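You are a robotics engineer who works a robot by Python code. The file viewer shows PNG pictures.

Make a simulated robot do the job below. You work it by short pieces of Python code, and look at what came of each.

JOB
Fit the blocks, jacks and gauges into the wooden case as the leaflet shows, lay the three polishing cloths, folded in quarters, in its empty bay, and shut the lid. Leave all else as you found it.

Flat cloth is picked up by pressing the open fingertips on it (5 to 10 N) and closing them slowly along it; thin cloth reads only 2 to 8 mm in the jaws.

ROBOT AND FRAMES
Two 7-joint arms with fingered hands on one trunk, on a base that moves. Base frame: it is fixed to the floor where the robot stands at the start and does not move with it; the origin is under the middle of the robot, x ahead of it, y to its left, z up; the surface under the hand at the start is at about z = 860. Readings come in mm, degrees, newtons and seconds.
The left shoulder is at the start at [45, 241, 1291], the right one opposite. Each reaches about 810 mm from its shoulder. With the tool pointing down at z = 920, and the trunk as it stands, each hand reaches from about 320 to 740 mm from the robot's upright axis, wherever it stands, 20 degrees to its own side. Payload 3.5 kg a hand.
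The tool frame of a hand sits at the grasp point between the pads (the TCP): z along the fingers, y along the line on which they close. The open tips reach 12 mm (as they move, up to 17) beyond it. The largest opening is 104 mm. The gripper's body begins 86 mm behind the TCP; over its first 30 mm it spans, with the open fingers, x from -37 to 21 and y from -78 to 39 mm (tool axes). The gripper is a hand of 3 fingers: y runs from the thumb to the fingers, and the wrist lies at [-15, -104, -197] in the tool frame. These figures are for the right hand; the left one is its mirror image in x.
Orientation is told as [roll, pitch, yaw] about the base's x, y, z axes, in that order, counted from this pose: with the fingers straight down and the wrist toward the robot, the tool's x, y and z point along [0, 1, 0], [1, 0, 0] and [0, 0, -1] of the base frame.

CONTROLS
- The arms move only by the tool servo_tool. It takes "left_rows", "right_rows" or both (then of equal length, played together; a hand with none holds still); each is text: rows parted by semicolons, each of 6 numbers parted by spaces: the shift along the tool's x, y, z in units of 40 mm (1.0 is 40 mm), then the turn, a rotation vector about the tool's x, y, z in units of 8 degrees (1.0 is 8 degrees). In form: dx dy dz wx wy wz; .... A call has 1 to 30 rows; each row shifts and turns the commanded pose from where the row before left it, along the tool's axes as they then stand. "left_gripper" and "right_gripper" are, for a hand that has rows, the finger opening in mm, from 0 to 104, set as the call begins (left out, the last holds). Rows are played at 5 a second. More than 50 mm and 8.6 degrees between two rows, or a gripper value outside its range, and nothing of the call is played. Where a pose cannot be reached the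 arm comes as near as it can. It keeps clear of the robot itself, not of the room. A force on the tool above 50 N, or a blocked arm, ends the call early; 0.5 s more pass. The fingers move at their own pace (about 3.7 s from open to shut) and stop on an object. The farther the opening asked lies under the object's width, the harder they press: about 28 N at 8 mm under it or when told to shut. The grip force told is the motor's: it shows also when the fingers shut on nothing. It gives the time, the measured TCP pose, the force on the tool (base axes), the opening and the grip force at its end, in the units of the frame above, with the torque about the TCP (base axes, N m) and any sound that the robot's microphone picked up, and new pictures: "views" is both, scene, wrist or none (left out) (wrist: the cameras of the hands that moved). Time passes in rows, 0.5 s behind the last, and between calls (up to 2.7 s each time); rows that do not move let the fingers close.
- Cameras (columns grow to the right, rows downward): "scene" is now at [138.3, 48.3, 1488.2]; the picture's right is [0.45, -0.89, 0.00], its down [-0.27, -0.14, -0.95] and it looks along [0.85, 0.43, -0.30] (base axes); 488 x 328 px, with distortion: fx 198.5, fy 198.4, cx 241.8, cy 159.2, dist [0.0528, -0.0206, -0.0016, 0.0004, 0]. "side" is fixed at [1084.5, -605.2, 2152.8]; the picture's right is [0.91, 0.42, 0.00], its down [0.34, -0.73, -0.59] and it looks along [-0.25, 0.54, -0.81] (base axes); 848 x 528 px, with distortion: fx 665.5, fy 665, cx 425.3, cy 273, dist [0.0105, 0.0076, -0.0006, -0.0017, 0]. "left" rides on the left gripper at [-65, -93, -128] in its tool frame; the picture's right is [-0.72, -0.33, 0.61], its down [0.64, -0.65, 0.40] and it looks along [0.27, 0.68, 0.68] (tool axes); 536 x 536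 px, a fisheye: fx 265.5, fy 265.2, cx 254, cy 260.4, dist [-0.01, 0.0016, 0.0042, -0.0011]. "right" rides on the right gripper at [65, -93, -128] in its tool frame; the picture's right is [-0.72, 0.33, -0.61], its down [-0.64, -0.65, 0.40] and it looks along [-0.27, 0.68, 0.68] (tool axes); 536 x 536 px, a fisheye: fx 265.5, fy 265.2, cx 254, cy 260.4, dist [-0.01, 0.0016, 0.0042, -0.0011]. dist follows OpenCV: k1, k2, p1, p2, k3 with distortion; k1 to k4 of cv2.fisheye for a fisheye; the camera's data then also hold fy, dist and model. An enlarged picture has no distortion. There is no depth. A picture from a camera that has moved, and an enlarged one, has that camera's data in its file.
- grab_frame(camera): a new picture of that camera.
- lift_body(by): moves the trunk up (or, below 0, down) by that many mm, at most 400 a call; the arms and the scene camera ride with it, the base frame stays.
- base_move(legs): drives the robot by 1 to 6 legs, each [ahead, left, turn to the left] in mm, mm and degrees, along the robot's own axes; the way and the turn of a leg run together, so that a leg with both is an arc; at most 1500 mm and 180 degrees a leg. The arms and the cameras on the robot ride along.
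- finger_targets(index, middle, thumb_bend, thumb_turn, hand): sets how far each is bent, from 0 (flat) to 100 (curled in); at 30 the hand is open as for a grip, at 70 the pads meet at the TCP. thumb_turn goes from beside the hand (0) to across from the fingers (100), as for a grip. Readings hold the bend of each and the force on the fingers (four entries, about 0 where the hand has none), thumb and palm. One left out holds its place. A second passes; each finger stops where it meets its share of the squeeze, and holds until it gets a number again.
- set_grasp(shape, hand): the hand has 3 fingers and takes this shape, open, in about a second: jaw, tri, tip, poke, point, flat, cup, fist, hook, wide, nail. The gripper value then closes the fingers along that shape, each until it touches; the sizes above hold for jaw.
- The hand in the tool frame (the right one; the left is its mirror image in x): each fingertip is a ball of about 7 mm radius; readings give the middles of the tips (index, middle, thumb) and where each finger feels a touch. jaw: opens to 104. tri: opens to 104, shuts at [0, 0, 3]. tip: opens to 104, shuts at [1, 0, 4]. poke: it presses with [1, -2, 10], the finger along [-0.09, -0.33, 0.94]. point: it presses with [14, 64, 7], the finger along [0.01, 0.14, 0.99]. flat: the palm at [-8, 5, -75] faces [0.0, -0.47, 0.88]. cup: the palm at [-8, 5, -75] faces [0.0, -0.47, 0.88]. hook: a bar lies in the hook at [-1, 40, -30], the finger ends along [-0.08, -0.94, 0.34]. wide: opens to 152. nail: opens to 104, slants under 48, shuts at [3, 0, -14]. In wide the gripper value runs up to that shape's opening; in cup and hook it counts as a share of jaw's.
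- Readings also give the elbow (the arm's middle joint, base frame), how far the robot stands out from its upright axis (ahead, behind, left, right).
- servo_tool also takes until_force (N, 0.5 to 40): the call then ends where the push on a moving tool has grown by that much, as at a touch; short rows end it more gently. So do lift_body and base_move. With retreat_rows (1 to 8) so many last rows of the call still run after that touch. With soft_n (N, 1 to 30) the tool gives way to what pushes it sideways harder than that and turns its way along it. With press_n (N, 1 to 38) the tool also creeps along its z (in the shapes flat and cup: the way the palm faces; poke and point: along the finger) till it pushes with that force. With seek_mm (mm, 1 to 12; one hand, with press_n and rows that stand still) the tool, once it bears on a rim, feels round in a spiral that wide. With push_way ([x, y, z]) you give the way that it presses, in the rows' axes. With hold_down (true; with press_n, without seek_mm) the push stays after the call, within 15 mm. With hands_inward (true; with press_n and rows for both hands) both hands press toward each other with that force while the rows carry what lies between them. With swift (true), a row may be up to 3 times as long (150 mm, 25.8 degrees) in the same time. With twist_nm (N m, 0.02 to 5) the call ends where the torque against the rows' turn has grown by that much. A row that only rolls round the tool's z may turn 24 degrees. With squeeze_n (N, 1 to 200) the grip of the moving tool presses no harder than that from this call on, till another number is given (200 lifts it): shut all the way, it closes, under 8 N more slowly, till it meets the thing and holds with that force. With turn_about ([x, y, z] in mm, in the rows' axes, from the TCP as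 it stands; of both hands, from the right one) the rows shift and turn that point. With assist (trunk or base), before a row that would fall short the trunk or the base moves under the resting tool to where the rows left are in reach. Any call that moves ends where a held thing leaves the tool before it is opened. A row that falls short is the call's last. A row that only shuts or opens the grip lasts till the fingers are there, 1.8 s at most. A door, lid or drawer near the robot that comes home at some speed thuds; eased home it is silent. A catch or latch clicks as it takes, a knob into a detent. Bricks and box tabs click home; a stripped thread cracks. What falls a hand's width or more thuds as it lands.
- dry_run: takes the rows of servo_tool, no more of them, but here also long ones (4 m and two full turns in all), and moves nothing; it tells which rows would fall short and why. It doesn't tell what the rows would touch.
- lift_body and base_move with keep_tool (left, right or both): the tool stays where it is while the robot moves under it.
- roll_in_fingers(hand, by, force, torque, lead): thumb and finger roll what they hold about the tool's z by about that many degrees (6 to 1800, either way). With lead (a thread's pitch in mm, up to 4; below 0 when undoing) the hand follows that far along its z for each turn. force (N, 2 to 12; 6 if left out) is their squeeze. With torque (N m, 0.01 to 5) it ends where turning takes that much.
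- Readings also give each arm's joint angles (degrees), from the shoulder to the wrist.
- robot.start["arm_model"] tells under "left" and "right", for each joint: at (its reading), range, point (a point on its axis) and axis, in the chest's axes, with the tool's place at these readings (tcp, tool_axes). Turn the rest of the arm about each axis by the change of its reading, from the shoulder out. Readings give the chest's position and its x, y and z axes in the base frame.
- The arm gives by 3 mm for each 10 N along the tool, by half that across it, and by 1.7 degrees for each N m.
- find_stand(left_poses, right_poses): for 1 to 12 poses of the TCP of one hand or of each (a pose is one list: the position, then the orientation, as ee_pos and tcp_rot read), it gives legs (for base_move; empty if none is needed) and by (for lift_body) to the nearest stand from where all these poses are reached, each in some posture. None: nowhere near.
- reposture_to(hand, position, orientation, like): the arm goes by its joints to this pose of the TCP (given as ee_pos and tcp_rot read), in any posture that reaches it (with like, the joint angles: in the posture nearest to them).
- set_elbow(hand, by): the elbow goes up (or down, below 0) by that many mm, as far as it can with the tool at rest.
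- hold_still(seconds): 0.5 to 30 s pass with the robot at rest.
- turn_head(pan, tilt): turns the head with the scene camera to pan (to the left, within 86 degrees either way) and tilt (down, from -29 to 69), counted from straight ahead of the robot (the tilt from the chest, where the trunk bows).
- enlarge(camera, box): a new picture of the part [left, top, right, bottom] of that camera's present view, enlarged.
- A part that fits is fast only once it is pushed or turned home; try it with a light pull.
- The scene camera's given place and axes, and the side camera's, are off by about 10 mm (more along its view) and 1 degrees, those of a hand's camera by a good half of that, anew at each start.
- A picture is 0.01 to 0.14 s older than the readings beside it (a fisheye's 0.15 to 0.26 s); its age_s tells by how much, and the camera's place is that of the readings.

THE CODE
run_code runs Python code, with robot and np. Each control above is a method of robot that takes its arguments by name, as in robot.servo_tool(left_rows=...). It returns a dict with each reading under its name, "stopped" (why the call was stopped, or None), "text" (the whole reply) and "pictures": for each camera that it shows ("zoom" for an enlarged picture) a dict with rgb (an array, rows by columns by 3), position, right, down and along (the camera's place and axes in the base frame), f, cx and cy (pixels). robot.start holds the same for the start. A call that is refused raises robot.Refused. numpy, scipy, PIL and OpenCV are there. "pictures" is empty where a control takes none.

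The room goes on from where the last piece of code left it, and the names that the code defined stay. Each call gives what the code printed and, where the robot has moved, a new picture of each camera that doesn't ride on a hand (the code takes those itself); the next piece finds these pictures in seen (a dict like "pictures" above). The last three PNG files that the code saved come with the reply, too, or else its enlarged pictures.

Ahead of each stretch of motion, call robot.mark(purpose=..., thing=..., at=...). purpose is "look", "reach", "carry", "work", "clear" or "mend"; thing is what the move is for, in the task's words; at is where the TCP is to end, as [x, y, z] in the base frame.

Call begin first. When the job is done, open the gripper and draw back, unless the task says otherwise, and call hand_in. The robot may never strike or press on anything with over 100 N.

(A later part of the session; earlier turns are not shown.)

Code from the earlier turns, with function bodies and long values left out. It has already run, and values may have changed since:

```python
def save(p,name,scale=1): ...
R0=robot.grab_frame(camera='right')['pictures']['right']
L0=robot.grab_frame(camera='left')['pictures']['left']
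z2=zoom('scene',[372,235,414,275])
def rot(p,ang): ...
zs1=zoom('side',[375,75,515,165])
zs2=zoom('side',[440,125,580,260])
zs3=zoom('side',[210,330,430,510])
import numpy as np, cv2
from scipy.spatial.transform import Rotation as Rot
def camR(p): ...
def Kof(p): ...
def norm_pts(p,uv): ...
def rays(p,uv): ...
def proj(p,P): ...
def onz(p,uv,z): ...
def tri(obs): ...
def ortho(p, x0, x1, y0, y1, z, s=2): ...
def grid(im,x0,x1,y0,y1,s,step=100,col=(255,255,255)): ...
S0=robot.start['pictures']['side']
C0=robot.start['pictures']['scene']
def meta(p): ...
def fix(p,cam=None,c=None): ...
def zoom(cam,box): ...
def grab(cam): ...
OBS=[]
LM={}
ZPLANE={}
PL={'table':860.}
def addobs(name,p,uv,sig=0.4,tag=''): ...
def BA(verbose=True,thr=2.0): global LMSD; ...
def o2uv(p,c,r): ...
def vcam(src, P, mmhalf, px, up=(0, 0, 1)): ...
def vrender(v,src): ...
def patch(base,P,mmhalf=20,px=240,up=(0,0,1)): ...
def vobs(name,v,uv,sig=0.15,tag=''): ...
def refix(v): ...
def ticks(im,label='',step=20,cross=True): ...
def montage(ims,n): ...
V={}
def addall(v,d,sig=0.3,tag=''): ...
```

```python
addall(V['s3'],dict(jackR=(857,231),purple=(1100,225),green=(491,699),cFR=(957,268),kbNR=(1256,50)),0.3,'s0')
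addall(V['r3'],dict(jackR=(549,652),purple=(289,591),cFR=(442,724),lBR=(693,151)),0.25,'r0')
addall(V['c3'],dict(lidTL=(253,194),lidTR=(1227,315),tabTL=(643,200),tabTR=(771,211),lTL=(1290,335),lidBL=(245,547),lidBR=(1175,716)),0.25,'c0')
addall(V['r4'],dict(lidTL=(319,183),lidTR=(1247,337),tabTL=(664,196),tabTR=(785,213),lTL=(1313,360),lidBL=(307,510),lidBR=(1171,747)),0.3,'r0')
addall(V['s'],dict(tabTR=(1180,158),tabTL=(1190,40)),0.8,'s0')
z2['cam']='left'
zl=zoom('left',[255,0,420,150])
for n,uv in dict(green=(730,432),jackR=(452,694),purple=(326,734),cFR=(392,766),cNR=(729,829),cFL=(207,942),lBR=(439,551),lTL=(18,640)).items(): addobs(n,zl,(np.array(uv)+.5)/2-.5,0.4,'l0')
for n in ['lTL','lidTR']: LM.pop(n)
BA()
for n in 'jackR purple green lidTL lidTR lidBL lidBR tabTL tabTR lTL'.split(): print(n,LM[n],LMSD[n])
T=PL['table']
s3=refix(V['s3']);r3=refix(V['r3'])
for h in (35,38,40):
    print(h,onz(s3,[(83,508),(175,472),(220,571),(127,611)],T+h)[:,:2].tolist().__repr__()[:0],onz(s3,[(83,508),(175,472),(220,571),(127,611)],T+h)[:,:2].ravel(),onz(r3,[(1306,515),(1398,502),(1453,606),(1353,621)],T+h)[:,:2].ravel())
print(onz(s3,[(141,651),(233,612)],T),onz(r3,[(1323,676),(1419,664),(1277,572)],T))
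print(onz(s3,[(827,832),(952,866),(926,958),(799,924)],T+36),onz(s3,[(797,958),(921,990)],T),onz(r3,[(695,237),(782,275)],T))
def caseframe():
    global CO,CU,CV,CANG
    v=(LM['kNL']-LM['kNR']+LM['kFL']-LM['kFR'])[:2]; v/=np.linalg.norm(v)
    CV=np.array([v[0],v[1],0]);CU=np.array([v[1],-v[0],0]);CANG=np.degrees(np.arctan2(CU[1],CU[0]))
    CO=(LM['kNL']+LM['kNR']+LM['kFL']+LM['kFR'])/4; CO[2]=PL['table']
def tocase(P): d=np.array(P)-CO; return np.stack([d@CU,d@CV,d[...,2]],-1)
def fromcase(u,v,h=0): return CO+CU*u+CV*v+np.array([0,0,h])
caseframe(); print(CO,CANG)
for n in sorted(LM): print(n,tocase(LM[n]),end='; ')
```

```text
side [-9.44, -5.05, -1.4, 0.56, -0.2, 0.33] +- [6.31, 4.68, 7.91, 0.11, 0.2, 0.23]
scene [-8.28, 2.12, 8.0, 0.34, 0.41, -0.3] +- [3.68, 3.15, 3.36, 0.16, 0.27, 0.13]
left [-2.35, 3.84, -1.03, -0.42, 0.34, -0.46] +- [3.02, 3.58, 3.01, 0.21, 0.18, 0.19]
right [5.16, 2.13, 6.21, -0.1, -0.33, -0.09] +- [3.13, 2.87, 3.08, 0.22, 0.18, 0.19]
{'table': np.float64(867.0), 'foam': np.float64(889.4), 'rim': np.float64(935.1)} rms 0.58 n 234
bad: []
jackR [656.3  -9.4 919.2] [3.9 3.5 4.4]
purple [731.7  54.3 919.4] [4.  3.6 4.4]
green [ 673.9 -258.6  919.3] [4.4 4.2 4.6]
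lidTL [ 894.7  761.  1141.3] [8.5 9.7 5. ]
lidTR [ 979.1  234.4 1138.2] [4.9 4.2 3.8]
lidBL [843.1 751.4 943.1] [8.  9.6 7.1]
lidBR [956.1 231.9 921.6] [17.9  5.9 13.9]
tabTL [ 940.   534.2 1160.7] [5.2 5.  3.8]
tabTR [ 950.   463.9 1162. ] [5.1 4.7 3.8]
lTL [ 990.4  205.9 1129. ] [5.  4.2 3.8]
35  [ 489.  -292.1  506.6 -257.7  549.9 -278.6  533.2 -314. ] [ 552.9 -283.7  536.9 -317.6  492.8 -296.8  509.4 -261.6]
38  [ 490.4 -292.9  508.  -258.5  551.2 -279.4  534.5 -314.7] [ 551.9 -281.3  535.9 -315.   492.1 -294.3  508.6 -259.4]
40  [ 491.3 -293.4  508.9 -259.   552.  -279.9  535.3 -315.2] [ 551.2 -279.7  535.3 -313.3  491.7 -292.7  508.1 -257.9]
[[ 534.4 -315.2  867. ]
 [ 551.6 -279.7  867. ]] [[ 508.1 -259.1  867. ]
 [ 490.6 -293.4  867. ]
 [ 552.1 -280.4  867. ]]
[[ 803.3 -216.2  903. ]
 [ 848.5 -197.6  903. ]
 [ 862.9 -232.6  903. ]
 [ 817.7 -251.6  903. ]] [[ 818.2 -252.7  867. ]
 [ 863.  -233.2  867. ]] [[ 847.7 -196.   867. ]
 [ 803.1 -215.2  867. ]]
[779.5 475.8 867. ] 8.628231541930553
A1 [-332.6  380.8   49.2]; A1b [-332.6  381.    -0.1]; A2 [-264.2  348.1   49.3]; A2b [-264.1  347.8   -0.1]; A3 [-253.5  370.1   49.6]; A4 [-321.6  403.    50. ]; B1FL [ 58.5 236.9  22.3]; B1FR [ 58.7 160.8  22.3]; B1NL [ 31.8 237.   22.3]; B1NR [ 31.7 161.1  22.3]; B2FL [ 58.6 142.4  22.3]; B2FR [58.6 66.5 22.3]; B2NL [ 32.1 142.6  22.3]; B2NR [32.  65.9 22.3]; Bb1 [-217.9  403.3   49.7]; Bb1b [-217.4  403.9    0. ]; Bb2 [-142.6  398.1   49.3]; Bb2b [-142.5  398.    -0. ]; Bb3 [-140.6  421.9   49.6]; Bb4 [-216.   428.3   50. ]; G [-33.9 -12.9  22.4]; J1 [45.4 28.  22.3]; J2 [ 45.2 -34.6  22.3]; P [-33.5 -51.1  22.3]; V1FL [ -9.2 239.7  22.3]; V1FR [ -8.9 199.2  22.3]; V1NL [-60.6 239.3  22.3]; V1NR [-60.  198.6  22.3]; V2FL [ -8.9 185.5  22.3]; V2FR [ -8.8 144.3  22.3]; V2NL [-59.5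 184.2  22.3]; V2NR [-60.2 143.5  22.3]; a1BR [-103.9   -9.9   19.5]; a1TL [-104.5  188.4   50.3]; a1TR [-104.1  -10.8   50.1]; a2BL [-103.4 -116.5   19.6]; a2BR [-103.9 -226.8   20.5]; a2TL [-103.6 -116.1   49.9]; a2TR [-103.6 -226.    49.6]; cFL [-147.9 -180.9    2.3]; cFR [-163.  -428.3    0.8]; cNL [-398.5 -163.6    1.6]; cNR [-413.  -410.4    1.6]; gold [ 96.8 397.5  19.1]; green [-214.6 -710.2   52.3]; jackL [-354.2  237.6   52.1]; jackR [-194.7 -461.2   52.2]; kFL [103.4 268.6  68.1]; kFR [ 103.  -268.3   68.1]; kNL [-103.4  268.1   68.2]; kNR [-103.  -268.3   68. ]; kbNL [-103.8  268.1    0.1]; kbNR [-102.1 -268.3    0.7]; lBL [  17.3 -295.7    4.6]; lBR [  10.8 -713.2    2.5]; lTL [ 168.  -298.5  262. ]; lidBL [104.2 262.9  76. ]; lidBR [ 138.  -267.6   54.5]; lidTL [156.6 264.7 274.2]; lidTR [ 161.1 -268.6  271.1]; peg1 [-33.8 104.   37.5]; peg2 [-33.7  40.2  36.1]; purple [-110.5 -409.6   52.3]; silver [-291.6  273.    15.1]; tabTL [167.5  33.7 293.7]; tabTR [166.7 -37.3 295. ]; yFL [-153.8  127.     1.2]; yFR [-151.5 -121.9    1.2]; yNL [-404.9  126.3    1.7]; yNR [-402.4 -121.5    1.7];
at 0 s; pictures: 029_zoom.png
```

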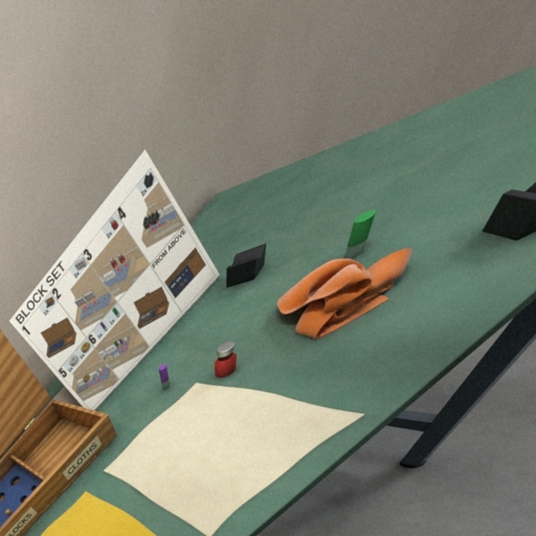

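```python
AM=robot.start['arm_model']
R0T=np.array([[0,1,0],[1,0,0],[0,0,-1.]]).T
def RPY(r,p,y): return Rot.from_euler('xyz',[r,p,y],degrees=True).as_matrix()@R0T
def toRPY(R): return Rot.from_matrix(R@R0T.T).as_euler('xyz',degrees=True)
def rodr(a,t):
    K=np.array([[0,-a[2],a[1]],[a[2],0,-a[0]],[-a[1],a[0],0]]); return np.eye(3)+np.sin(t)*K+(1-np.cos(t))*K@K
_AM={}
for h in AM:
    m=AM[h]; ax=np.array(m['axis']); ax/=np.linalg.norm(ax,axis=1)[:,None]
    U,_,Vt=np.linalg.svd(np.array(m['tool_axes']).T)
    _AM[h]=(np.array(m['at']),ax,np.array(m['point']),np.array(m['tcp']),U@Vt,np.array(m['range']))
def FK(h,q):
    at,ax,pt,tcp,TR,rg=_AM[h]; R=np.eye(3);t=np.zeros(3);A=[];P=[]
    for i in range(7):
        A.append(R@ax[i]);P.append(R@pt[i]+t)
        Ri=rodr(ax[i],np.radians(q[i]-at[i])); t=t+R@(pt[i]-Ri@pt[i]); R=R@Ri
    return R@tcp+t,R@TR,np.array(A),np.array(P)
def IK(h,p,R,q0,it=60,mid=0.02):
    rg=_AM[h][5]; q=np.array(q0,float); c=rg.mean(1); w=(rg[:,1]-rg[:,0])/2
    for k in range(it):
        pp,RR,A,P=FK(h,q); e=np.concatenate([p-pp,200*Rot.from_matrix(R@RR.T).as_rotvec()])
        J=np.vstack([np.cross(A,pp-P).T,200*A.T])
        Ji=J.T@np.linalg.inv(J@J.T+25*np.eye(6)); dq=np.degrees(Ji@e)
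        if k<it-10: dq+=(np.eye(7)-Ji@J)@(-((q-c)/w)**5*w*mid)
        s=np.abs(dq).max(); dq*=min(1,12/max(s,1e-9))
        q=np.clip(q+dq,rg[:,0]+2,rg[:,1]-2)
    pp,RR,A,P=FK(h,q)
    return q,np.linalg.norm(p-pp)+200*np.linalg.norm(Rot.from_matrix(R@RR.T).as_rotvec()),P[3]
ST=dict(robot.start)
def upd(r):
    for k,v in r.items():
        if k not in('pictures',): ST[k]=v
    return r
def pose(h): return np.array(ST[h+'_ee_pos'],float),RPY(*ST[h+'_tcp_rot'])
def chest(stand=None,dz=0):
    cp=np.array(ST['chest position'],float);cR=np.array(ST['chest axes']).T
    if stand is not None:
        x,y,hd=ST['robot x, y, heading']; Rz=rodr([0,0,1],np.radians(stand[2]-hd))
        cp=Rz@(cp-[x,y,0])+[stand[0],stand[1],0]; cR=Rz@cR
    return cp+[0,0,dz],cR
def reach(h,p,R,stand=None,dz=0,q0=None):
    cp,cR=chest(stand,dz); q0=ST[h+'_joint angles'] if q0 is None else q0
    q,e,el=IK(h,cR.T@(np.array(p)-cp),cR.T@R,q0)
    return q,round(float(e),1),cR@el+cp
for h in AM:
    at,ax,pt,tcp,TR,rg=_AM[h]; print(h,np.linalg.norm(pt[3]-pt[1]),np.linalg.norm(pt[5]-pt[3]),TR.T@(pt[5]-tcp),TR.T@ax[6])
print('feet',onz(fix(L0),[(525/1.5,620/1.5),(393/1.5,691/1.5),(785/1.5,318/1.5),(770/1.5,278/1.5)],20))
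S=fix(S0); e=onz(S,[(397,93),(176,527),(633,137),(571,527)],T); print(e,tocase(e))
def stand_uv(u,v,hd=0): p=fromcase(u,v); return (p[0],p[1],CANG+hd)
tl=[('A',[434,802,905],73),('B',[541,856,905],-85.5),('B+',[541,856,905],94.5),('B1',fromcase(45,199,46),CANG),('B1h',fromcase(45,199,130),CANG),('B2',fromcase(45,104,46),CANG),('jackL',LM['jackL']-[0,0,20],CANG),('J1',fromcase(45,28,40),CANG),('gold',LM['gold'],30),('silver',LM['silver'],CANG),('V1',fromcase(-35,219,40),CANG)]
tr=[('jackR',LM['jackR']-[0,0,20],-20),('J2',fromcase(45,-35,40),CANG),('purple',LM['purple'],-20),('P',fromcase(-34,-51,50),CANG),('V2',fromcase(-35,164,40),CANG+10)]
for st in [(-640,100,0),(-620,100,0),(-620,50,0)]:
    s=stand_uv(*st); print(st,np.array(s))
    for h,tt in (('left',tl),('right',tr)):
        for n,p,y in tt:
            q,e,el=reach(h,p,RPY(0,0,y),s); print('  ',h,n,e,q,el)
```

```text
left 302.9635786691199 279.8990353681127 [  15.1 -104.4 -197.2] [-0.  -0.6 -0.8]
right 302.9784315755826 279.8270358632275 [ -15.2 -104.5 -197.2] [-0.   0.6  0.8]
feet [[ 338.3  811.5   20. ]
 [ 297.5 1409.    20. ]
 [ 533.5 -561.1   20. ]
 [ 677.3 -669.1   20. ]]
[[ 294.7  855.2  867. ]
 [ 485.7 -468.2  867. ]
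 [ 995.7  956.8  867. ]
 [1160.8 -158.7  867. ]] [[-422.4  447.8    0. ]
 [-432.2 -889.2    0. ]
 [ 285.8  443.2    0. ]
 [ 281.8 -684.5    0. ]]
(-640, 100, 0) [131.8 478.7   8.6]
   left A 9.4 [   1.5   14.7  -21.4  126.7  -26.7 -113.    74.8] [144.6 791.2 995.5]
   left B 0.0 [ 40.8  42.1 -32.2  70.2  87.6 -88.  -86.5] [ 269.5  936.5 1118.1]
   left B+ 35.3 [  42.1   33.   -51.3   94.4   17.4 -113.   120.4] [ 294.2  894.3 1093.1]
   left B1 418.0 [-64.  145.   44.8  72.   58.1 -33.   93.2] [ 361.2  916.  1368.9]
   left B1h 340.2 [-64.  145.   52.2  70.8  71.1 -39.6  76.1] [ 361.8  914.  1372. ]
   left B2 513.3 [-64.  145.   50.2  75.7  53.9 -42.4 102.5] [ 361.7  914.5 1371.2]
   left jackL 0.0 [ -7.1  27.1 -42.1 140.1 -15.7 -88.3  47. ] [  90.6  837.4 1014.5]
   left J1 603.8 [-64.  145.   53.3  78.3  51.3 -49.3 110.3] [ 361.8  913.7 1372.5]
   left gold 51.0 [ 72.1   3.4 -48.4   4.   24.6 -36.5  34.5] [ 425.6  764.1 1195.9]
   left silver 0.0 [  0.6  31.8 -35.6 130.8  -2.8 -81.2  46.4] [ 126.4  867.4 1024.6]
   left V1 0.0 [ 50.6  15.  -51.7  72.1  18.4 -67.2  43.8] [ 357.7  814.3 1099.7]
   right jackR 0.0 [  67.7   80.8  -98.    88.5 -136.8   32.9 -110.1] [ 325.4  -31.4 1253.5]
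   right J2 0.0 [  78.1    6.8 -102.5   33.4 -113.8   38.6 -135.3] [ 502.   284.9 1202.3]
   right purple 0.0 [  75.1   67.3  -98.    80.2 -131.4   41.7 -112.9] [ 387.9    4.7 1240.9]
   right P 0.0 [  81.5   26.8 -104.8   75.9 -134.8   49.8 -107.3] [ 502.   180.2 1222.9]
   right V2 0.0 [  78.6  -10.  -107.9   40.9 -123.9   45.7 -116.9] [ 478.5  369.5 1204.7]
(-620, 100, 0) [151.6 481.7   8.6]
   left A 0.2 [  -3.2   12.5  -19.8  130.3  -30.3 -113.    72.3] [142.  780.2 993.1]
   left B 0.0 [ 36.   44.5 -29.6  76.7  88.  -87.4 -84.2] [ 268.6  947.  1113.3]
   left B+ 37.3 [  43.9   37.5  -57.5   99.6   23.8 -113.   127.3] [ 308.1  915.5 1105.6]
   left B1 393.5 [-64.  145.   44.8  76.   54.9 -34.8  96.6] [ 381.   919.  1368.9]
   left B1h 312.4 [-64.  145.   52.4  75.3  67.9 -41.2  79.7] [ 381.6  917.  1372.1]
   left B2 492.9 [-64.  145.   50.4  79.3  51.9 -44.4 104.9] [ 381.5  917.5 1371.3]
   left jackL 3.2 [-13.3  25.4 -40.8 142.  -19.8 -86.6  44.4] [  81.7  828.  1016.4]
   left J1 586.3 [-64.  145.   53.6  81.5  49.9 -51.3 112.4] [ 381.6  916.7 1372.6]
   left gold 29.0 [ 71.9   3.8 -47.6   4.   25.7 -36.7  33.5] [ 444.8  769.5 1195.2]
   left silver 0.0 [ -4.5  30.8 -33.9 133.7  -5.7 -81.   44.9] [ 123.4  862.8 1022.8]
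   left V1 0.0 [ 48.1  17.4 -52.   78.7  17.4 -70.1  46. ] [ 365.2  827.4 1091.5]
   right jackR 0.0 [  66.5   84.   -98.2   92.4 -140.    32.5 -107. ] [ 330.4  -34.5 1259.6]
   right J2 0.0 [  79.9   13.  -105.    47.9 -121.3   41.1 -123.3] [ 526.5  255.  1210.5]
   right purple 0.0 [  73.9   70.9  -97.4   85.5 -134.2   42.4 -110.2] [ 392.1   -3.3 1244.1]
   right P 0.0 [  81.1   29.5 -104.6   82.4 -138.1   52.5 -103.6] [ 518.   169.4 1222.4]
   right V2 0.0 [  80.    -6.4 -109.2   51.5 -128.3   48.9 -108.7] [ 507.4  354.7 1210. ]
(-620, 50, 0) [159.1 432.2   8.6]
   left A 2.6 [  -2.    30.6  -20.   131.4  -11.8 -113.    85.2] [ 145.4  820.4 1024.8]
   left B 0.0 [ 37.1  46.5 -27.3  69.1  89.2 -90.8 -92.2] [ 274.3  905.8 1123. ]
   left B+ 23.5 [  32.7   37.6  -39.8   99.8   12.4 -113.   112.7] [ 279.9  865.9 1082. ]
   left B1 0.0 [ 59.1   9.8 -48.8  49.4  24.2 -56.9  32.5] [ 418.2  746.3 1134.4]
   left B1h 259.0 [-64.  145.   49.1  73.6  71.8 -36.7  73.2] [ 388.9  868.4 1370.7]
   left B2 438.8 [-64.  145.   47.6  77.7  53.2 -39.5 100.7] [ 388.8  868.8 1370.1]
   left jackL 34.4 [-23.7  26.6 -24.4 142.  -11.6 -78.5  36. ] [  45.9  783.9 1034.9]
   left J1 527.8 [-64.  145.   51.3  80.1  50.6 -46.6 108.2] [ 389.   867.8 1371.6]
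   left gold 34.9 [ 66.8  13.8 -47.8  19.3  27.4 -41.9  32.9] [ 430.9  769.6 1171.8]
   left silver 0.0 [-13.   31.9 -19.4 134.9   1.5 -74.7  36.2] [  95.   818.8 1033.1]
   left V1 0.0 [ 45.5  23.2 -47.8  81.7  20.4 -68.4  41.3] [ 354.2  806.5 1089.9]
   right jackR 0.0 [  65.8   82.8  -97.5  101.2 -147.8   40.7  -97.2] [ 343.2  -81.7 1256.2]
   right J2 0.0 [  79.2    4.7 -105.3   40.8 -120.5   42.4 -122.5] [ 528.9  249.5 1206.4]
   right purple 0.0 [  73.9   68.6  -97.4   92.7 -140.1   49.4 -101.3] [ 409.   -46.  1240.5]
   right P 0.0 [  82.2   21.6 -106.5   78.8 -137.2   54.7  -99.5] [ 534.5  160.7 1223.6]
   right V2 0.0 [  76.5  -19.6 -108.    31.4 -123.3   46.8 -117.4] [ 478.9  367.  1199.7]
at 0 s; pictures: none, as the robot has not moved
```

```python
def pl(p,y): return [float(a) for a in p]+[0,0,float(y)]
r=robot.find_stand(left_poses=[pl([434,802,905],73),pl([541,856,905],-85.5),pl(fromcase(45,199,46),CANG),pl(fromcase(45,104,46),CANG),pl(fromcase(45,28,40),CANG),pl(LM['jackL']-[0,0,20],CANG)])
print(r)
r=robot.find_stand(left_poses=[pl([434,802,905],73),pl([541,856,905],-85.5),pl(fromcase(45,199,46),CANG),pl(fromcase(45,104,46),CANG),pl(fromcase(45,28,40),CANG),pl(LM['jackL']-[0,0,20],CANG)],right_poses=[pl(LM['jackR']-[0,0,20],-10),pl(fromcase(45,-35,40),CANG)])
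print(r)
v=patch(S0,[100,0,800],700,(1200,1200)); im=v['rgb'].copy()
for z in range(0,1400,100):
    for x in (0,100,200,300):
        u=proj(v,[x,0,z])[0].astype(int); cv2.circle(im,tuple(map(int,u)),3,(255,0,255),-1)
        if x==300: cv2.putText(im,str(z),(int(u[0])+4,int(u[1])),0,0.4,(255,255,0),1)
for rr,z in ((250,100),(250,200)):
    for a in range(0,360,10):
        u=proj(v,[rr*np.cos(np.radians(a)),rr*np.sin(np.radians(a)),z])[0]; cv2.circle(im,(int(u[0]),int(u[1])),2,(255,255,0),-1)
save(im,'a.png')
```

```text
{'stopped': None, 'text': 'legs: [[225.0, 375.0, 0.0], [0.0, 0.0, -30.0]]\nby: 0.0', 'legs': [[225.0, 375.0, 0.0], [0.0, 0.0, -30.0]], 'by': 0.0, 'pictures': {}}
{'stopped': None, 'text': 'legs: None\nby: None', 'legs': None, 'by': None, 'pictures': {}}
at 0 s; pictures: scene, side, a.png
```

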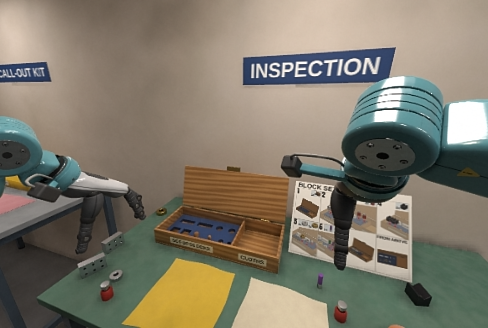

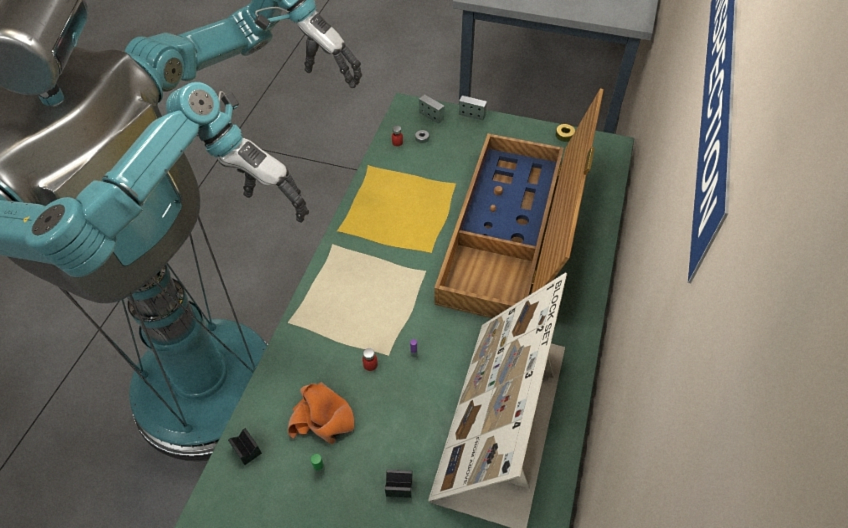

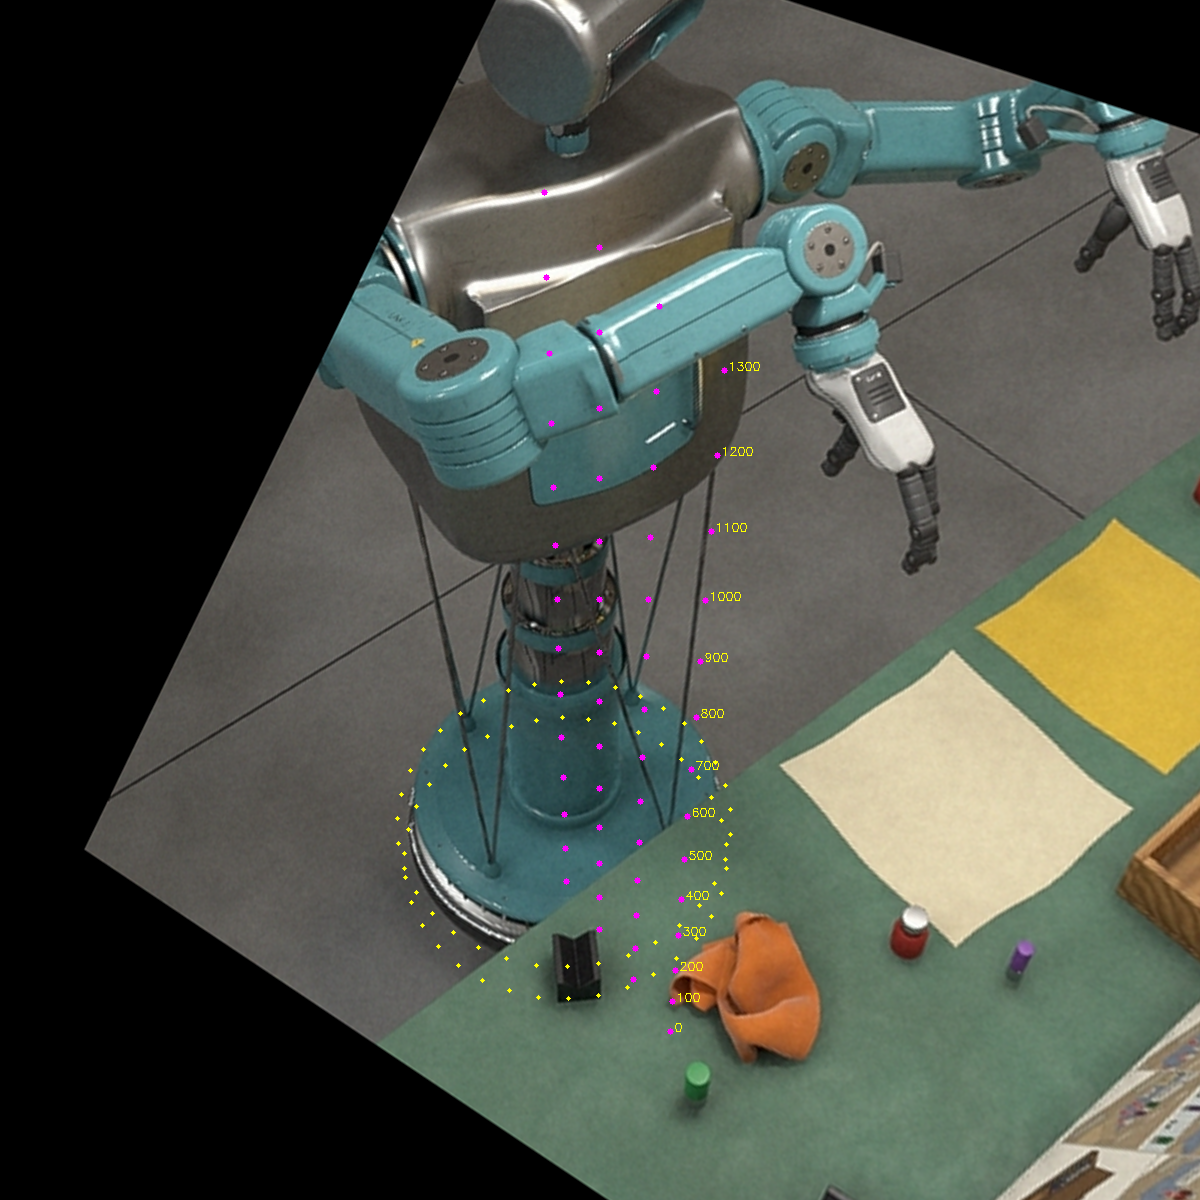

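```python
def brief(r,hands=('left','right')):
    s='t=%.1f stopped=%s base=%s'%(r['t'],r['stopped'],r.get('robot x, y, heading'))
    for h in hands:
        s+='\n %s pos %s uvh %s rot %s F %s T %s gap %s grip %s elbow %s q %s'%(h,r[h+'_ee_pos'],tocase(r[h+'_ee_pos']),r[h+'_tcp_rot'],r[h+'_wrist_force'],r[h+'_wrist_torque'],r[h+'_finger_gap'],r[h+'_grip_force'],r[h+'_elbow'],r[h+'_joint angles'])
    known=set(robot.start.keys())
    for k in r:
        if k not in known: s+='\n  %s: %s'%(k,r[k])
    ex=[l for l in r['text'].split('\n') if l.split(':')[0] not in r]
    if ex: s+='\n  '+' | '.join(ex)
    print(s)
def leg_to(x,y,hd,frm=None):
    x0,y0,h0=frm or ST['robot x, y, heading']; th=np.radians(hd-h0)
    d=rodr([0,0,1],-np.radians(h0)-th/2)@np.array([x-x0,y-y0,0])
    k=1 if abs(th)<1e-6 else (th/2)/np.sin(th/2)
    return [round(float(d[0]*k),1),round(float(d[1]*k),1),round(float(hd-h0),2)]
def drive(u,v,hd=0,**kw):
    r=upd(robot.base_move(legs=[leg_to(*stand_uv(u,v,hd))],**kw)); brief(r)
    b=r['robot x, y, heading']; print(' stand uv',tocase([b[0],b[1],T])[:2],b[2]-CANG); return r
def mark(purpose,thing,at): robot.mark(purpose=purpose,thing=thing,at=[round(float(a),1) for a in at])
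mark('reach','steel blocks',[434,802,905])
r=drive(-625,150)
r=upd(robot.lift_body(by=-90)); brief(r); print(r['chest position'],r['chest axes'],r['stands out'])
r=upd(robot.turn_head(pan=12,tilt=48))
```

```text
t=3.5 stopped=None base=[138.9, 524.7, 8.5]
 left pos [408.8, 1023.5, 1214.1] uvh [-284.4  597.1  347.1] rot [0.0, 0.0, 8.9] F [-0.4, 0.7, 0.3] T [-0.09, -0.04, -0.05] gap 103.5 grip 0.0 elbow [119.0, 1057.0, 1203.0] q [3.1, 69.4, 45.3, 124.5, 79.5, -103.5, 19.4]
 right pos [599.1, 632.2, 1255.7] uvh [-154.9  181.7  388.7] rot [-0.1, 0.0, 8.9] F [-0.4, 0.9, 0.3] T [-0.11, -0.03, -0.06] gap 103.5 grip 0.0 elbow [503.0, 327.0, 1394.0] q [113.1, 7.3, -81.1, 91.8, -107.6, 96.8, -98.0]
 stand uv [-626.1  144.5] -0.1282315419305533
t=5.1 stopped=None base=[138.9, 524.9, 8.5]
 left pos [408.0, 1023.1, 1125.2] uvh [-285.2  596.8  258.2] rot [0.0, -0.1, 9.0] F [0.6, -0.1, 0.1] T [0.03, 0.09, 0.02] gap 103.5 grip 0.2 elbow [151.0, 1054.0, 1089.0] q [11.6, 64.2, 47.5, 127.4, 79.1, -111.8, 18.3]
 right pos [598.0, 631.8, 1167.0] uvh [-156.1  181.5  300. ] rot [-0.1, -0.1, 8.9] F [-0.2, 0.3, -0.3] T [-0.04, -0.05, -0.02] gap 103.5 grip 0.0 elbow [518.0, 325.0, 1320.0] q [120.4, 8.2, -83.5, 96.4, -103.5, 95.9, -93.3]
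[184.5, 531.3, 1202.3] [[0.9795, 0.1538, -0.1298], [-0.1551, 0.9879, 0.0001], [0.1282, 0.0201, 0.9915]] [550.0, 240.0, 590.0, 310.0]
at 6 s; pictures: scene, side
```

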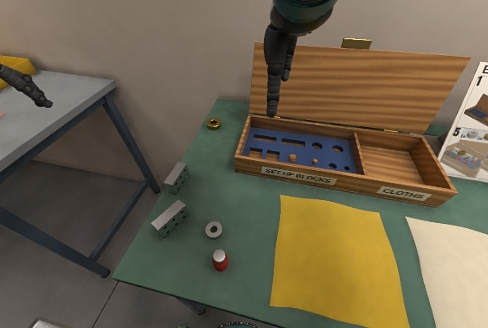

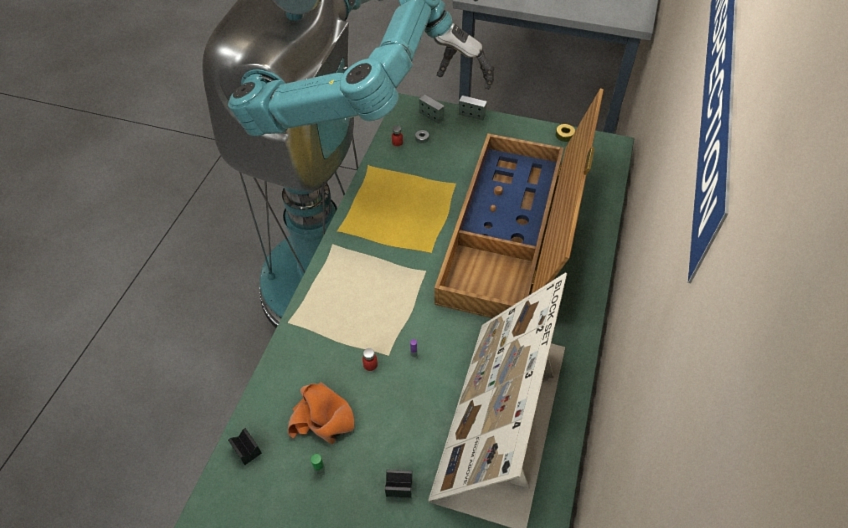

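```python
C1=grab('scene');R1=grab('right');L1=grab('left')
V['c']=patch(C1,fromcase(-130,150,20),400,(1500,1000)); save(V['c']['rgb'],'a.png')
V['r']=patch(R1,fromcase(-30,0,20),300,(1500,1000)); save(V['r']['rgb'],'b.png')
V['l']=patch(L1,fromcase(-200,300,20),240,(1500,1000)); save(V['l']['rgb'],'c.png')
```

```text
at 6 s; pictures: a.png, b.png, c.png
```

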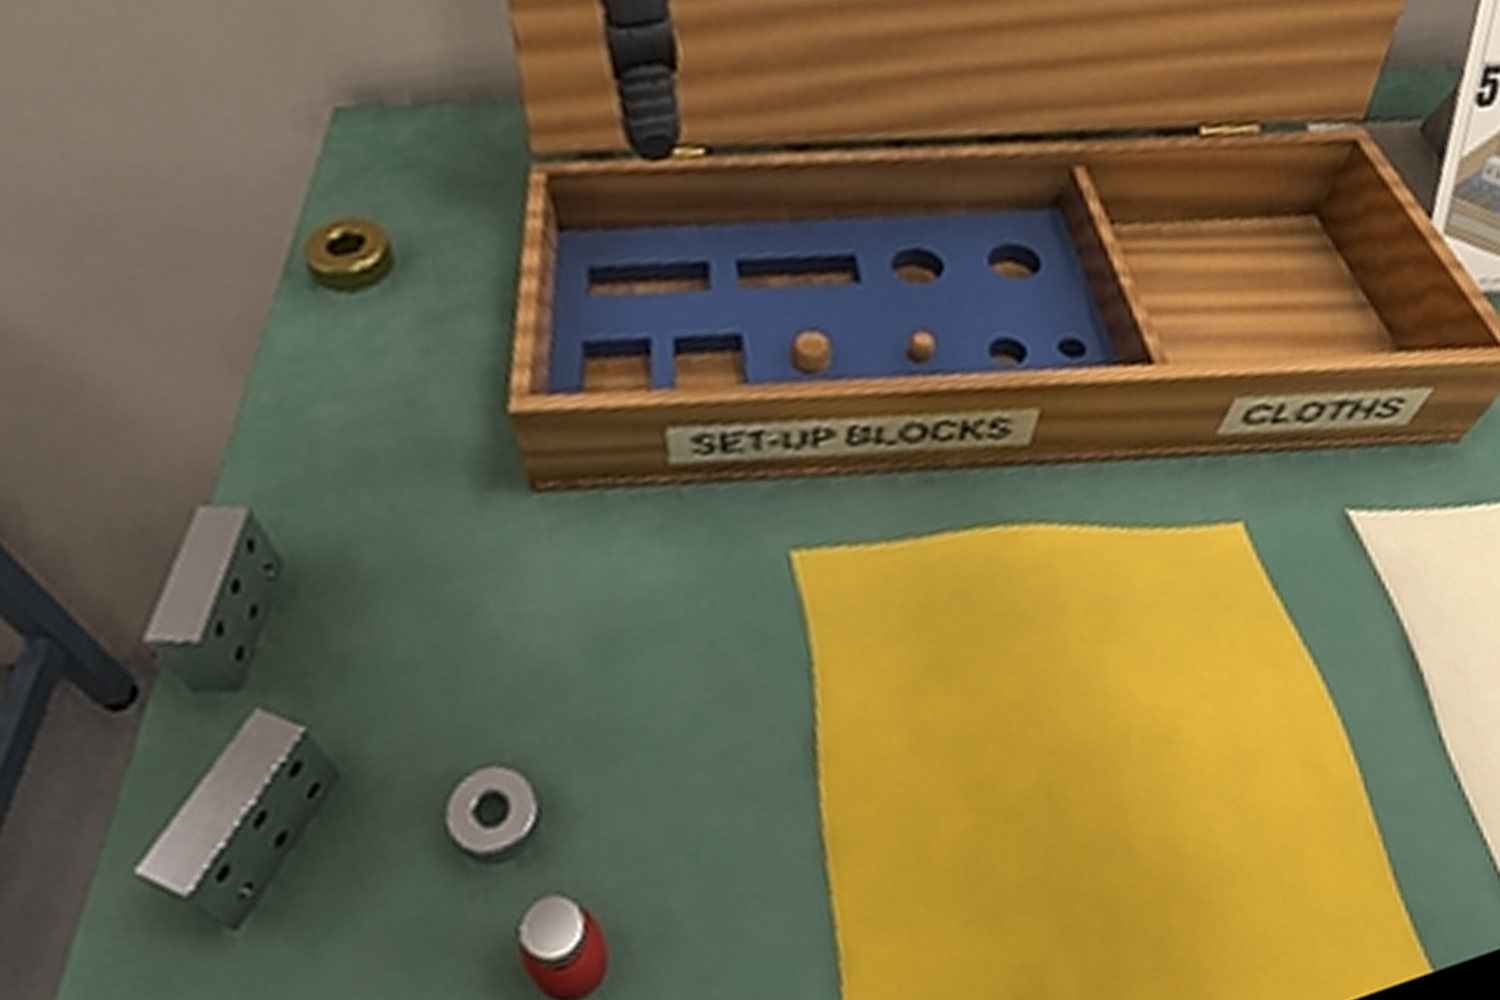

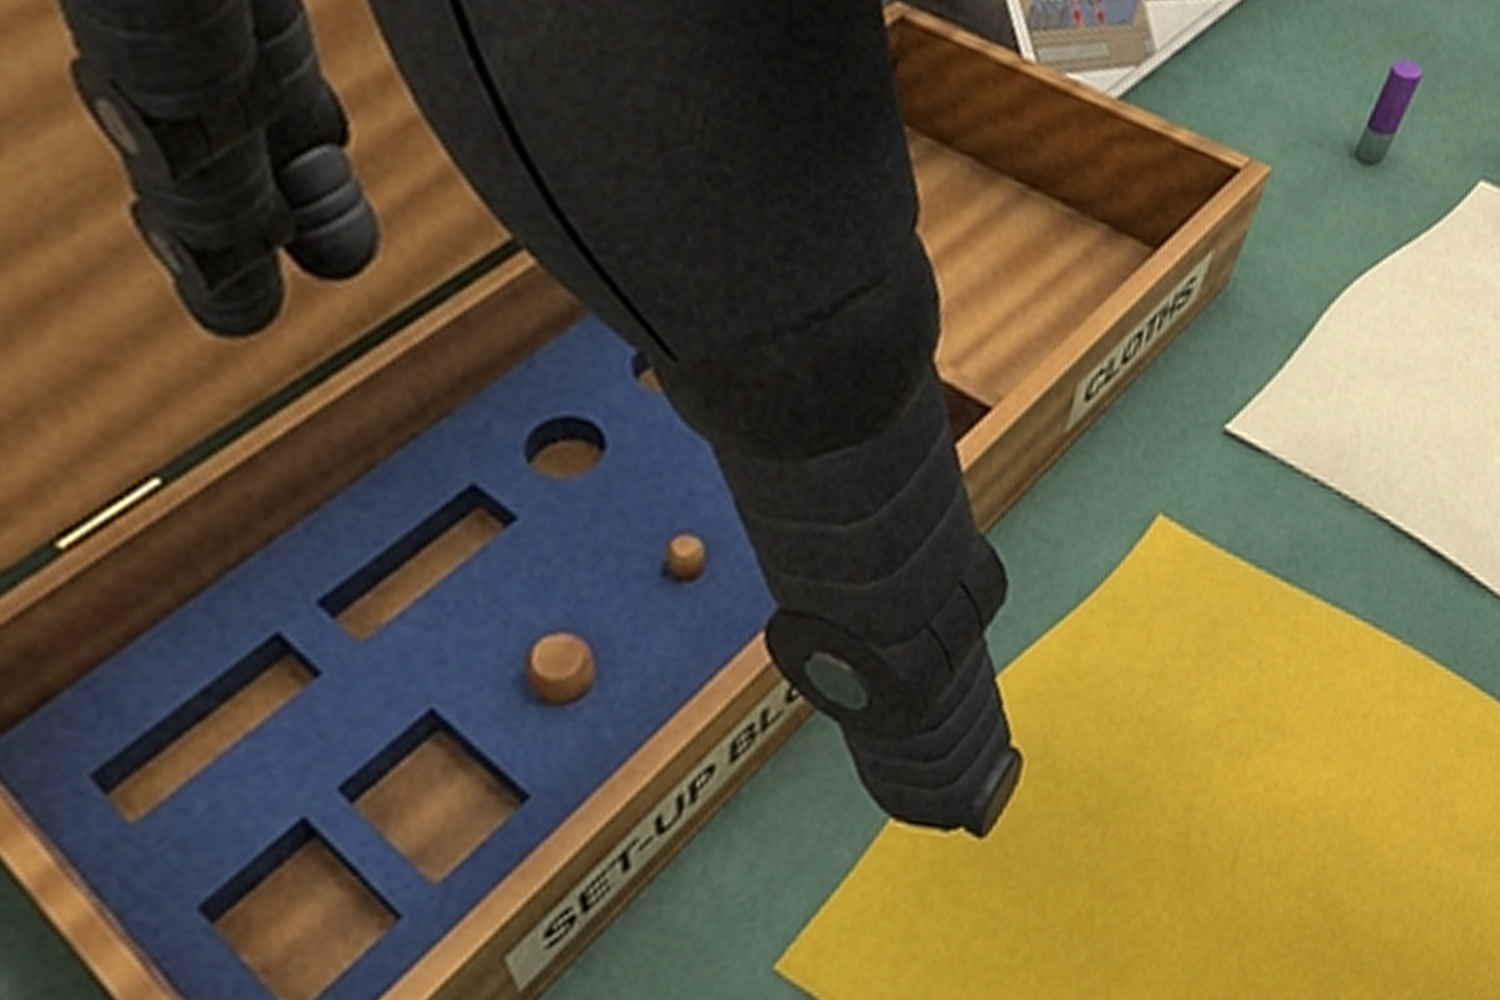

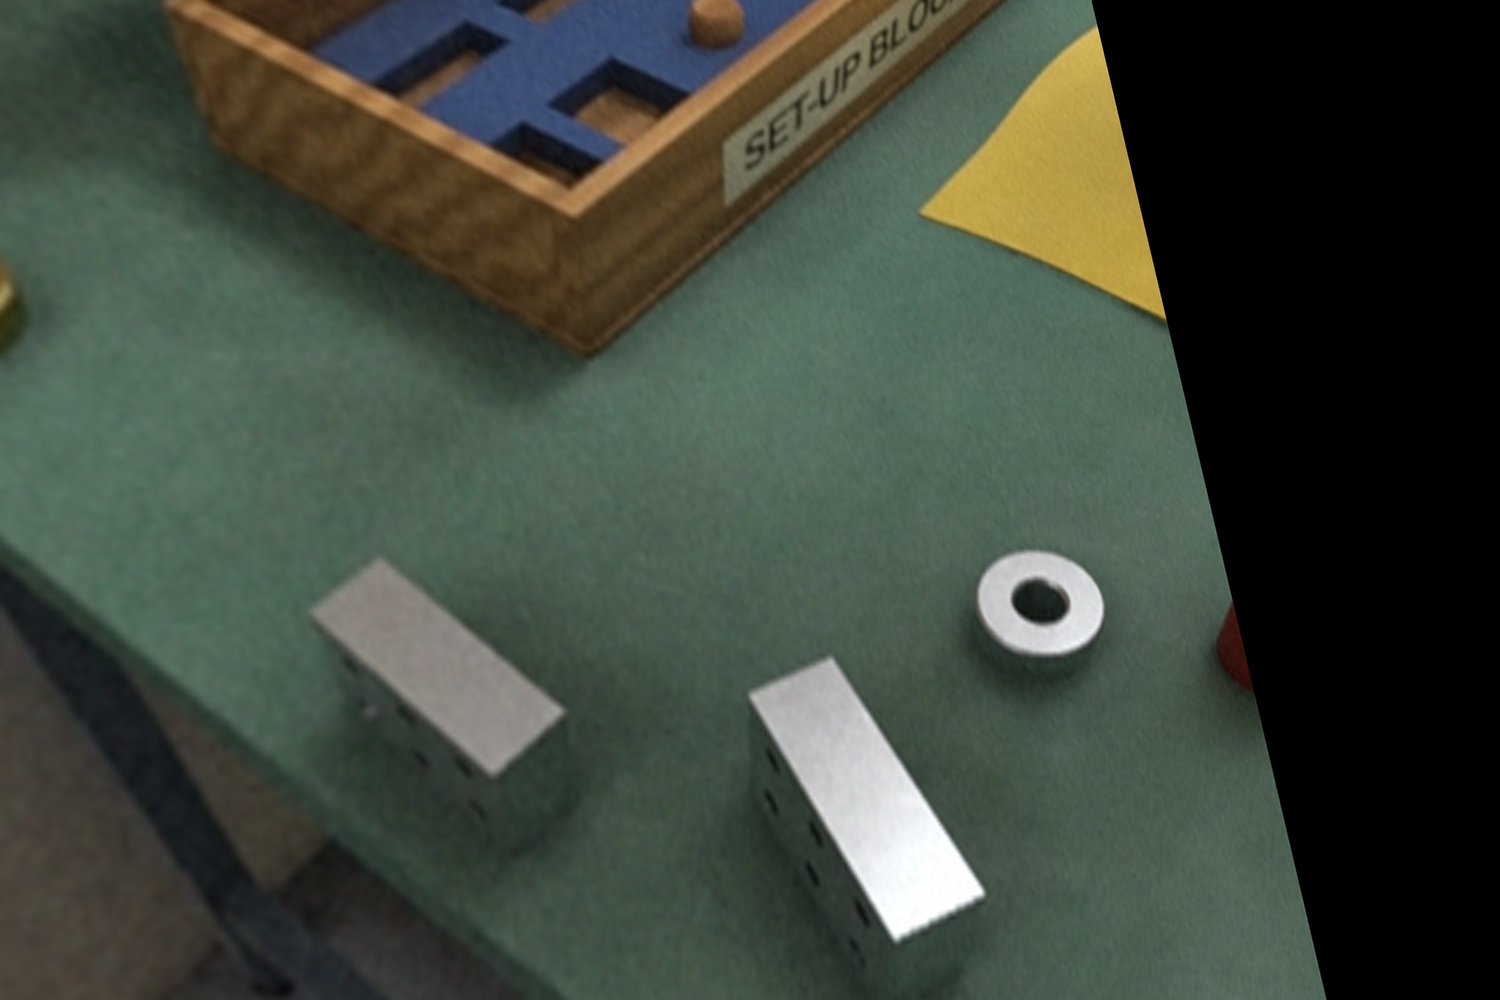

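```python
addall(V['c'],dict(kNL=(508,410),kFL=(531,166),kFR=(1363,131),kbNL=(533,491),kbNR=(1460,440),B1NL=(587,297),B1FL=(589,267),B1FR=(709,262),B1NR=(711,290),B2NL=(738,289),B2FL=(737,260),B2FR=(856,254),B2NR=(860,283),
 V1FL=(583,341),V1FR=(650,338),V2FL=(674,337),V2FR=(742,334),J1=(917,265),J2=(1014,261),G=(1007,351),P=(1071,348),peg1=(811,342),peg2=(922,339),yFL=(790,550),yFR=(1243,521),cFL=(1347,510),gold=(346,243),silver=(491,807),jackL=(551,927),
 A1=(186,894),A2=(306,729),A3=(258,709),A4=(135,872),A1b=(234,931),A2b=(340,775),Bb1=(201,641),Bb2=(247,508),Bb3=(200,507),Bb4=(144,641),Bb1b=(238,689),a1TL=(666,428),a1TR=(1040,408),a1BR=(1030,444),a2TL=(1233,398),a2TR=(1432,387),a2BR=(1410,423),a2BL=(1218,433)),0.3,'c1')
addall(V['r'],dict(B1NL=(132,823),B1FL=(88,776),B1FR=(277,632),B1NR=(321,673),B2NL=(361,642),B2FL=(317,602),B2FR=(474,483),B2NR=(518,518),V1FL=(198,909),V1FR=(304,817),V1NR=(402,916),V2FL=(338,790),V2FR=(433,708),V2NR=(530,798),V2NL=(435,885),
 J1=(565,447),peg1=(558,656),peg2=(687,549),kNR=(1272,170),kbNR=(1227,288),yFL=(774,967),yFR=(1162,514),cFL=(1226,429),cFR=(1481,181),purple=(1407,70),a1TL=(505,957),lBL=(1037,67)),0.35,'r1')
OBS.pop()
addall(V['l'],dict(A1=(985,894),A2=(832,657),A3=(749,696),A4=(896,941),Bb1=(566,712),Bb2=(380,558),Bb3=(310,612),Bb4=(492,775),silver=(1041,601),yFL=(920,212),kNL=(573,217),kbNL=(590,357),B1FR=(470,17),B1NR=(508,41),V2FR=(610,57),V2FL=(549,105),V1FR=(524,122),a1TL=(723,138)),0.3,'l1')
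BA(); caseframe(); T=PL['table']; print(CO,CANG)
for n in 'A1 A2 A3 A4 Bb1 Bb2 Bb3 Bb4 B1NL B1FL B1FR B1NR B2NL B2FL B2FR B2NR jackL jackR kNL kFR'.split(): print(n,LM[n],tocase(LM[n]),LMSD[n])
```

```text
side [-4.77, -0.41, -5.01, 0.52, -0.27, 0.13] +- [3.41, 2.8, 3.78, 0.07, 0.1, 0.09]
scene [-4.5, 8.08, 8.23, 0.52, 0.24, -0.38] +- [2.52, 1.82, 1.3, 0.1, 0.06, 0.06]
left [2.04, 3.95, 2.34, -0.48, 0.19, -0.59] +- [1.8, 2.59, 1.24, 0.08, 0.09, 0.06]
right [5.14, 3.38, 10.91, -0.01, -0.35, -0.23] +- [2.78, 1.77, 1.24, 0.1, 0.09, 0.03]
{'table': np.float64(861.0), 'foam': np.float64(883.5), 'rim': np.float64(929.1)} rms 0.68 n 325
bad: [('kbNR', 'scene', 'c0', 2.2), ('kbNR', 'right', 'r1', 2.2)]
[782.9 476.2 861. ] 8.850777841934269
A1 [394.2 801.7 910.8] [-334.   381.4   49.9] [1.8 2.3 1.7]
A2 [466.9 779.6 911. ] [-265.5  348.5   50.1] [1.8 2.4 1.7]
A3 [474.3 803.9 910.6] [-254.6  371.3   49.6] [1.8 2.4 1.7]
A4 [401.5 825.9 911.1] [-323.   404.2   50.1] [1.8 2.3 1.7]
Bb1 [504.4 842.2 910.9] [-218.9  404.5   49.9] [1.9 2.4 1.7]
Bb2 [580.  848.4 910.8] [-143.2  399.1   49.9] [1.9 2.4 1.8]
Bb3 [578.4 872.9 910.6] [-141.   423.5   49.7] [1.9 2.4 1.8]
Bb4 [502.7 867.7 910.9] [-216.7  430.    49.9] [1.9 2.4 1.7]
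B1NL [777.9 716.4 883.5] [ 32.  238.2  22.6] [2.  2.6 1.8]
B1FL [804.3 720.6 883.5] [ 58.8 238.3  22.6] [2.1 2.6 1.8]
B1FR [816.1 644.2 883.5] [ 58.7 160.9  22.6] [2.1 2.6 1.8]
B1NR [789.9 640.8 883.5] [ 32.3 161.6  22.6] [2.  2.6 1.8]
B2NL [792.6 622.7 883.5] [ 32.1 143.3  22.6] [2.  2.6 1.8]
B2FL [819.  626.6 883.5] [ 58.8 143.   22.6] [2.1 2.6 1.8]
B2FR [830.7 550.6 883.5] [58.7 66.2 22.6] [2.1 2.7 1.8]
B2NR [804.4 546.5 883.5] [32.  66.2 22.6] [2.1 2.6 1.8]
jackL [394.7 657.1 912.8] [-355.8  238.5   51.9] [1.8 2.5 1.7]
jackR [660.6 -11.6 913.2] [-195.9 -463.2   52.2] [2.  2.7 1.9]
kNL [638.8 726.3 929.2] [-103.9  269.3   68.3] [1.9 2.5 1.8]
kFR [926.9 225.8 929.2] [ 103.7 -269.5   68.2] [2.5 2.8 1.8]
at 6 s; pictures: none, as the robot has not moved
```

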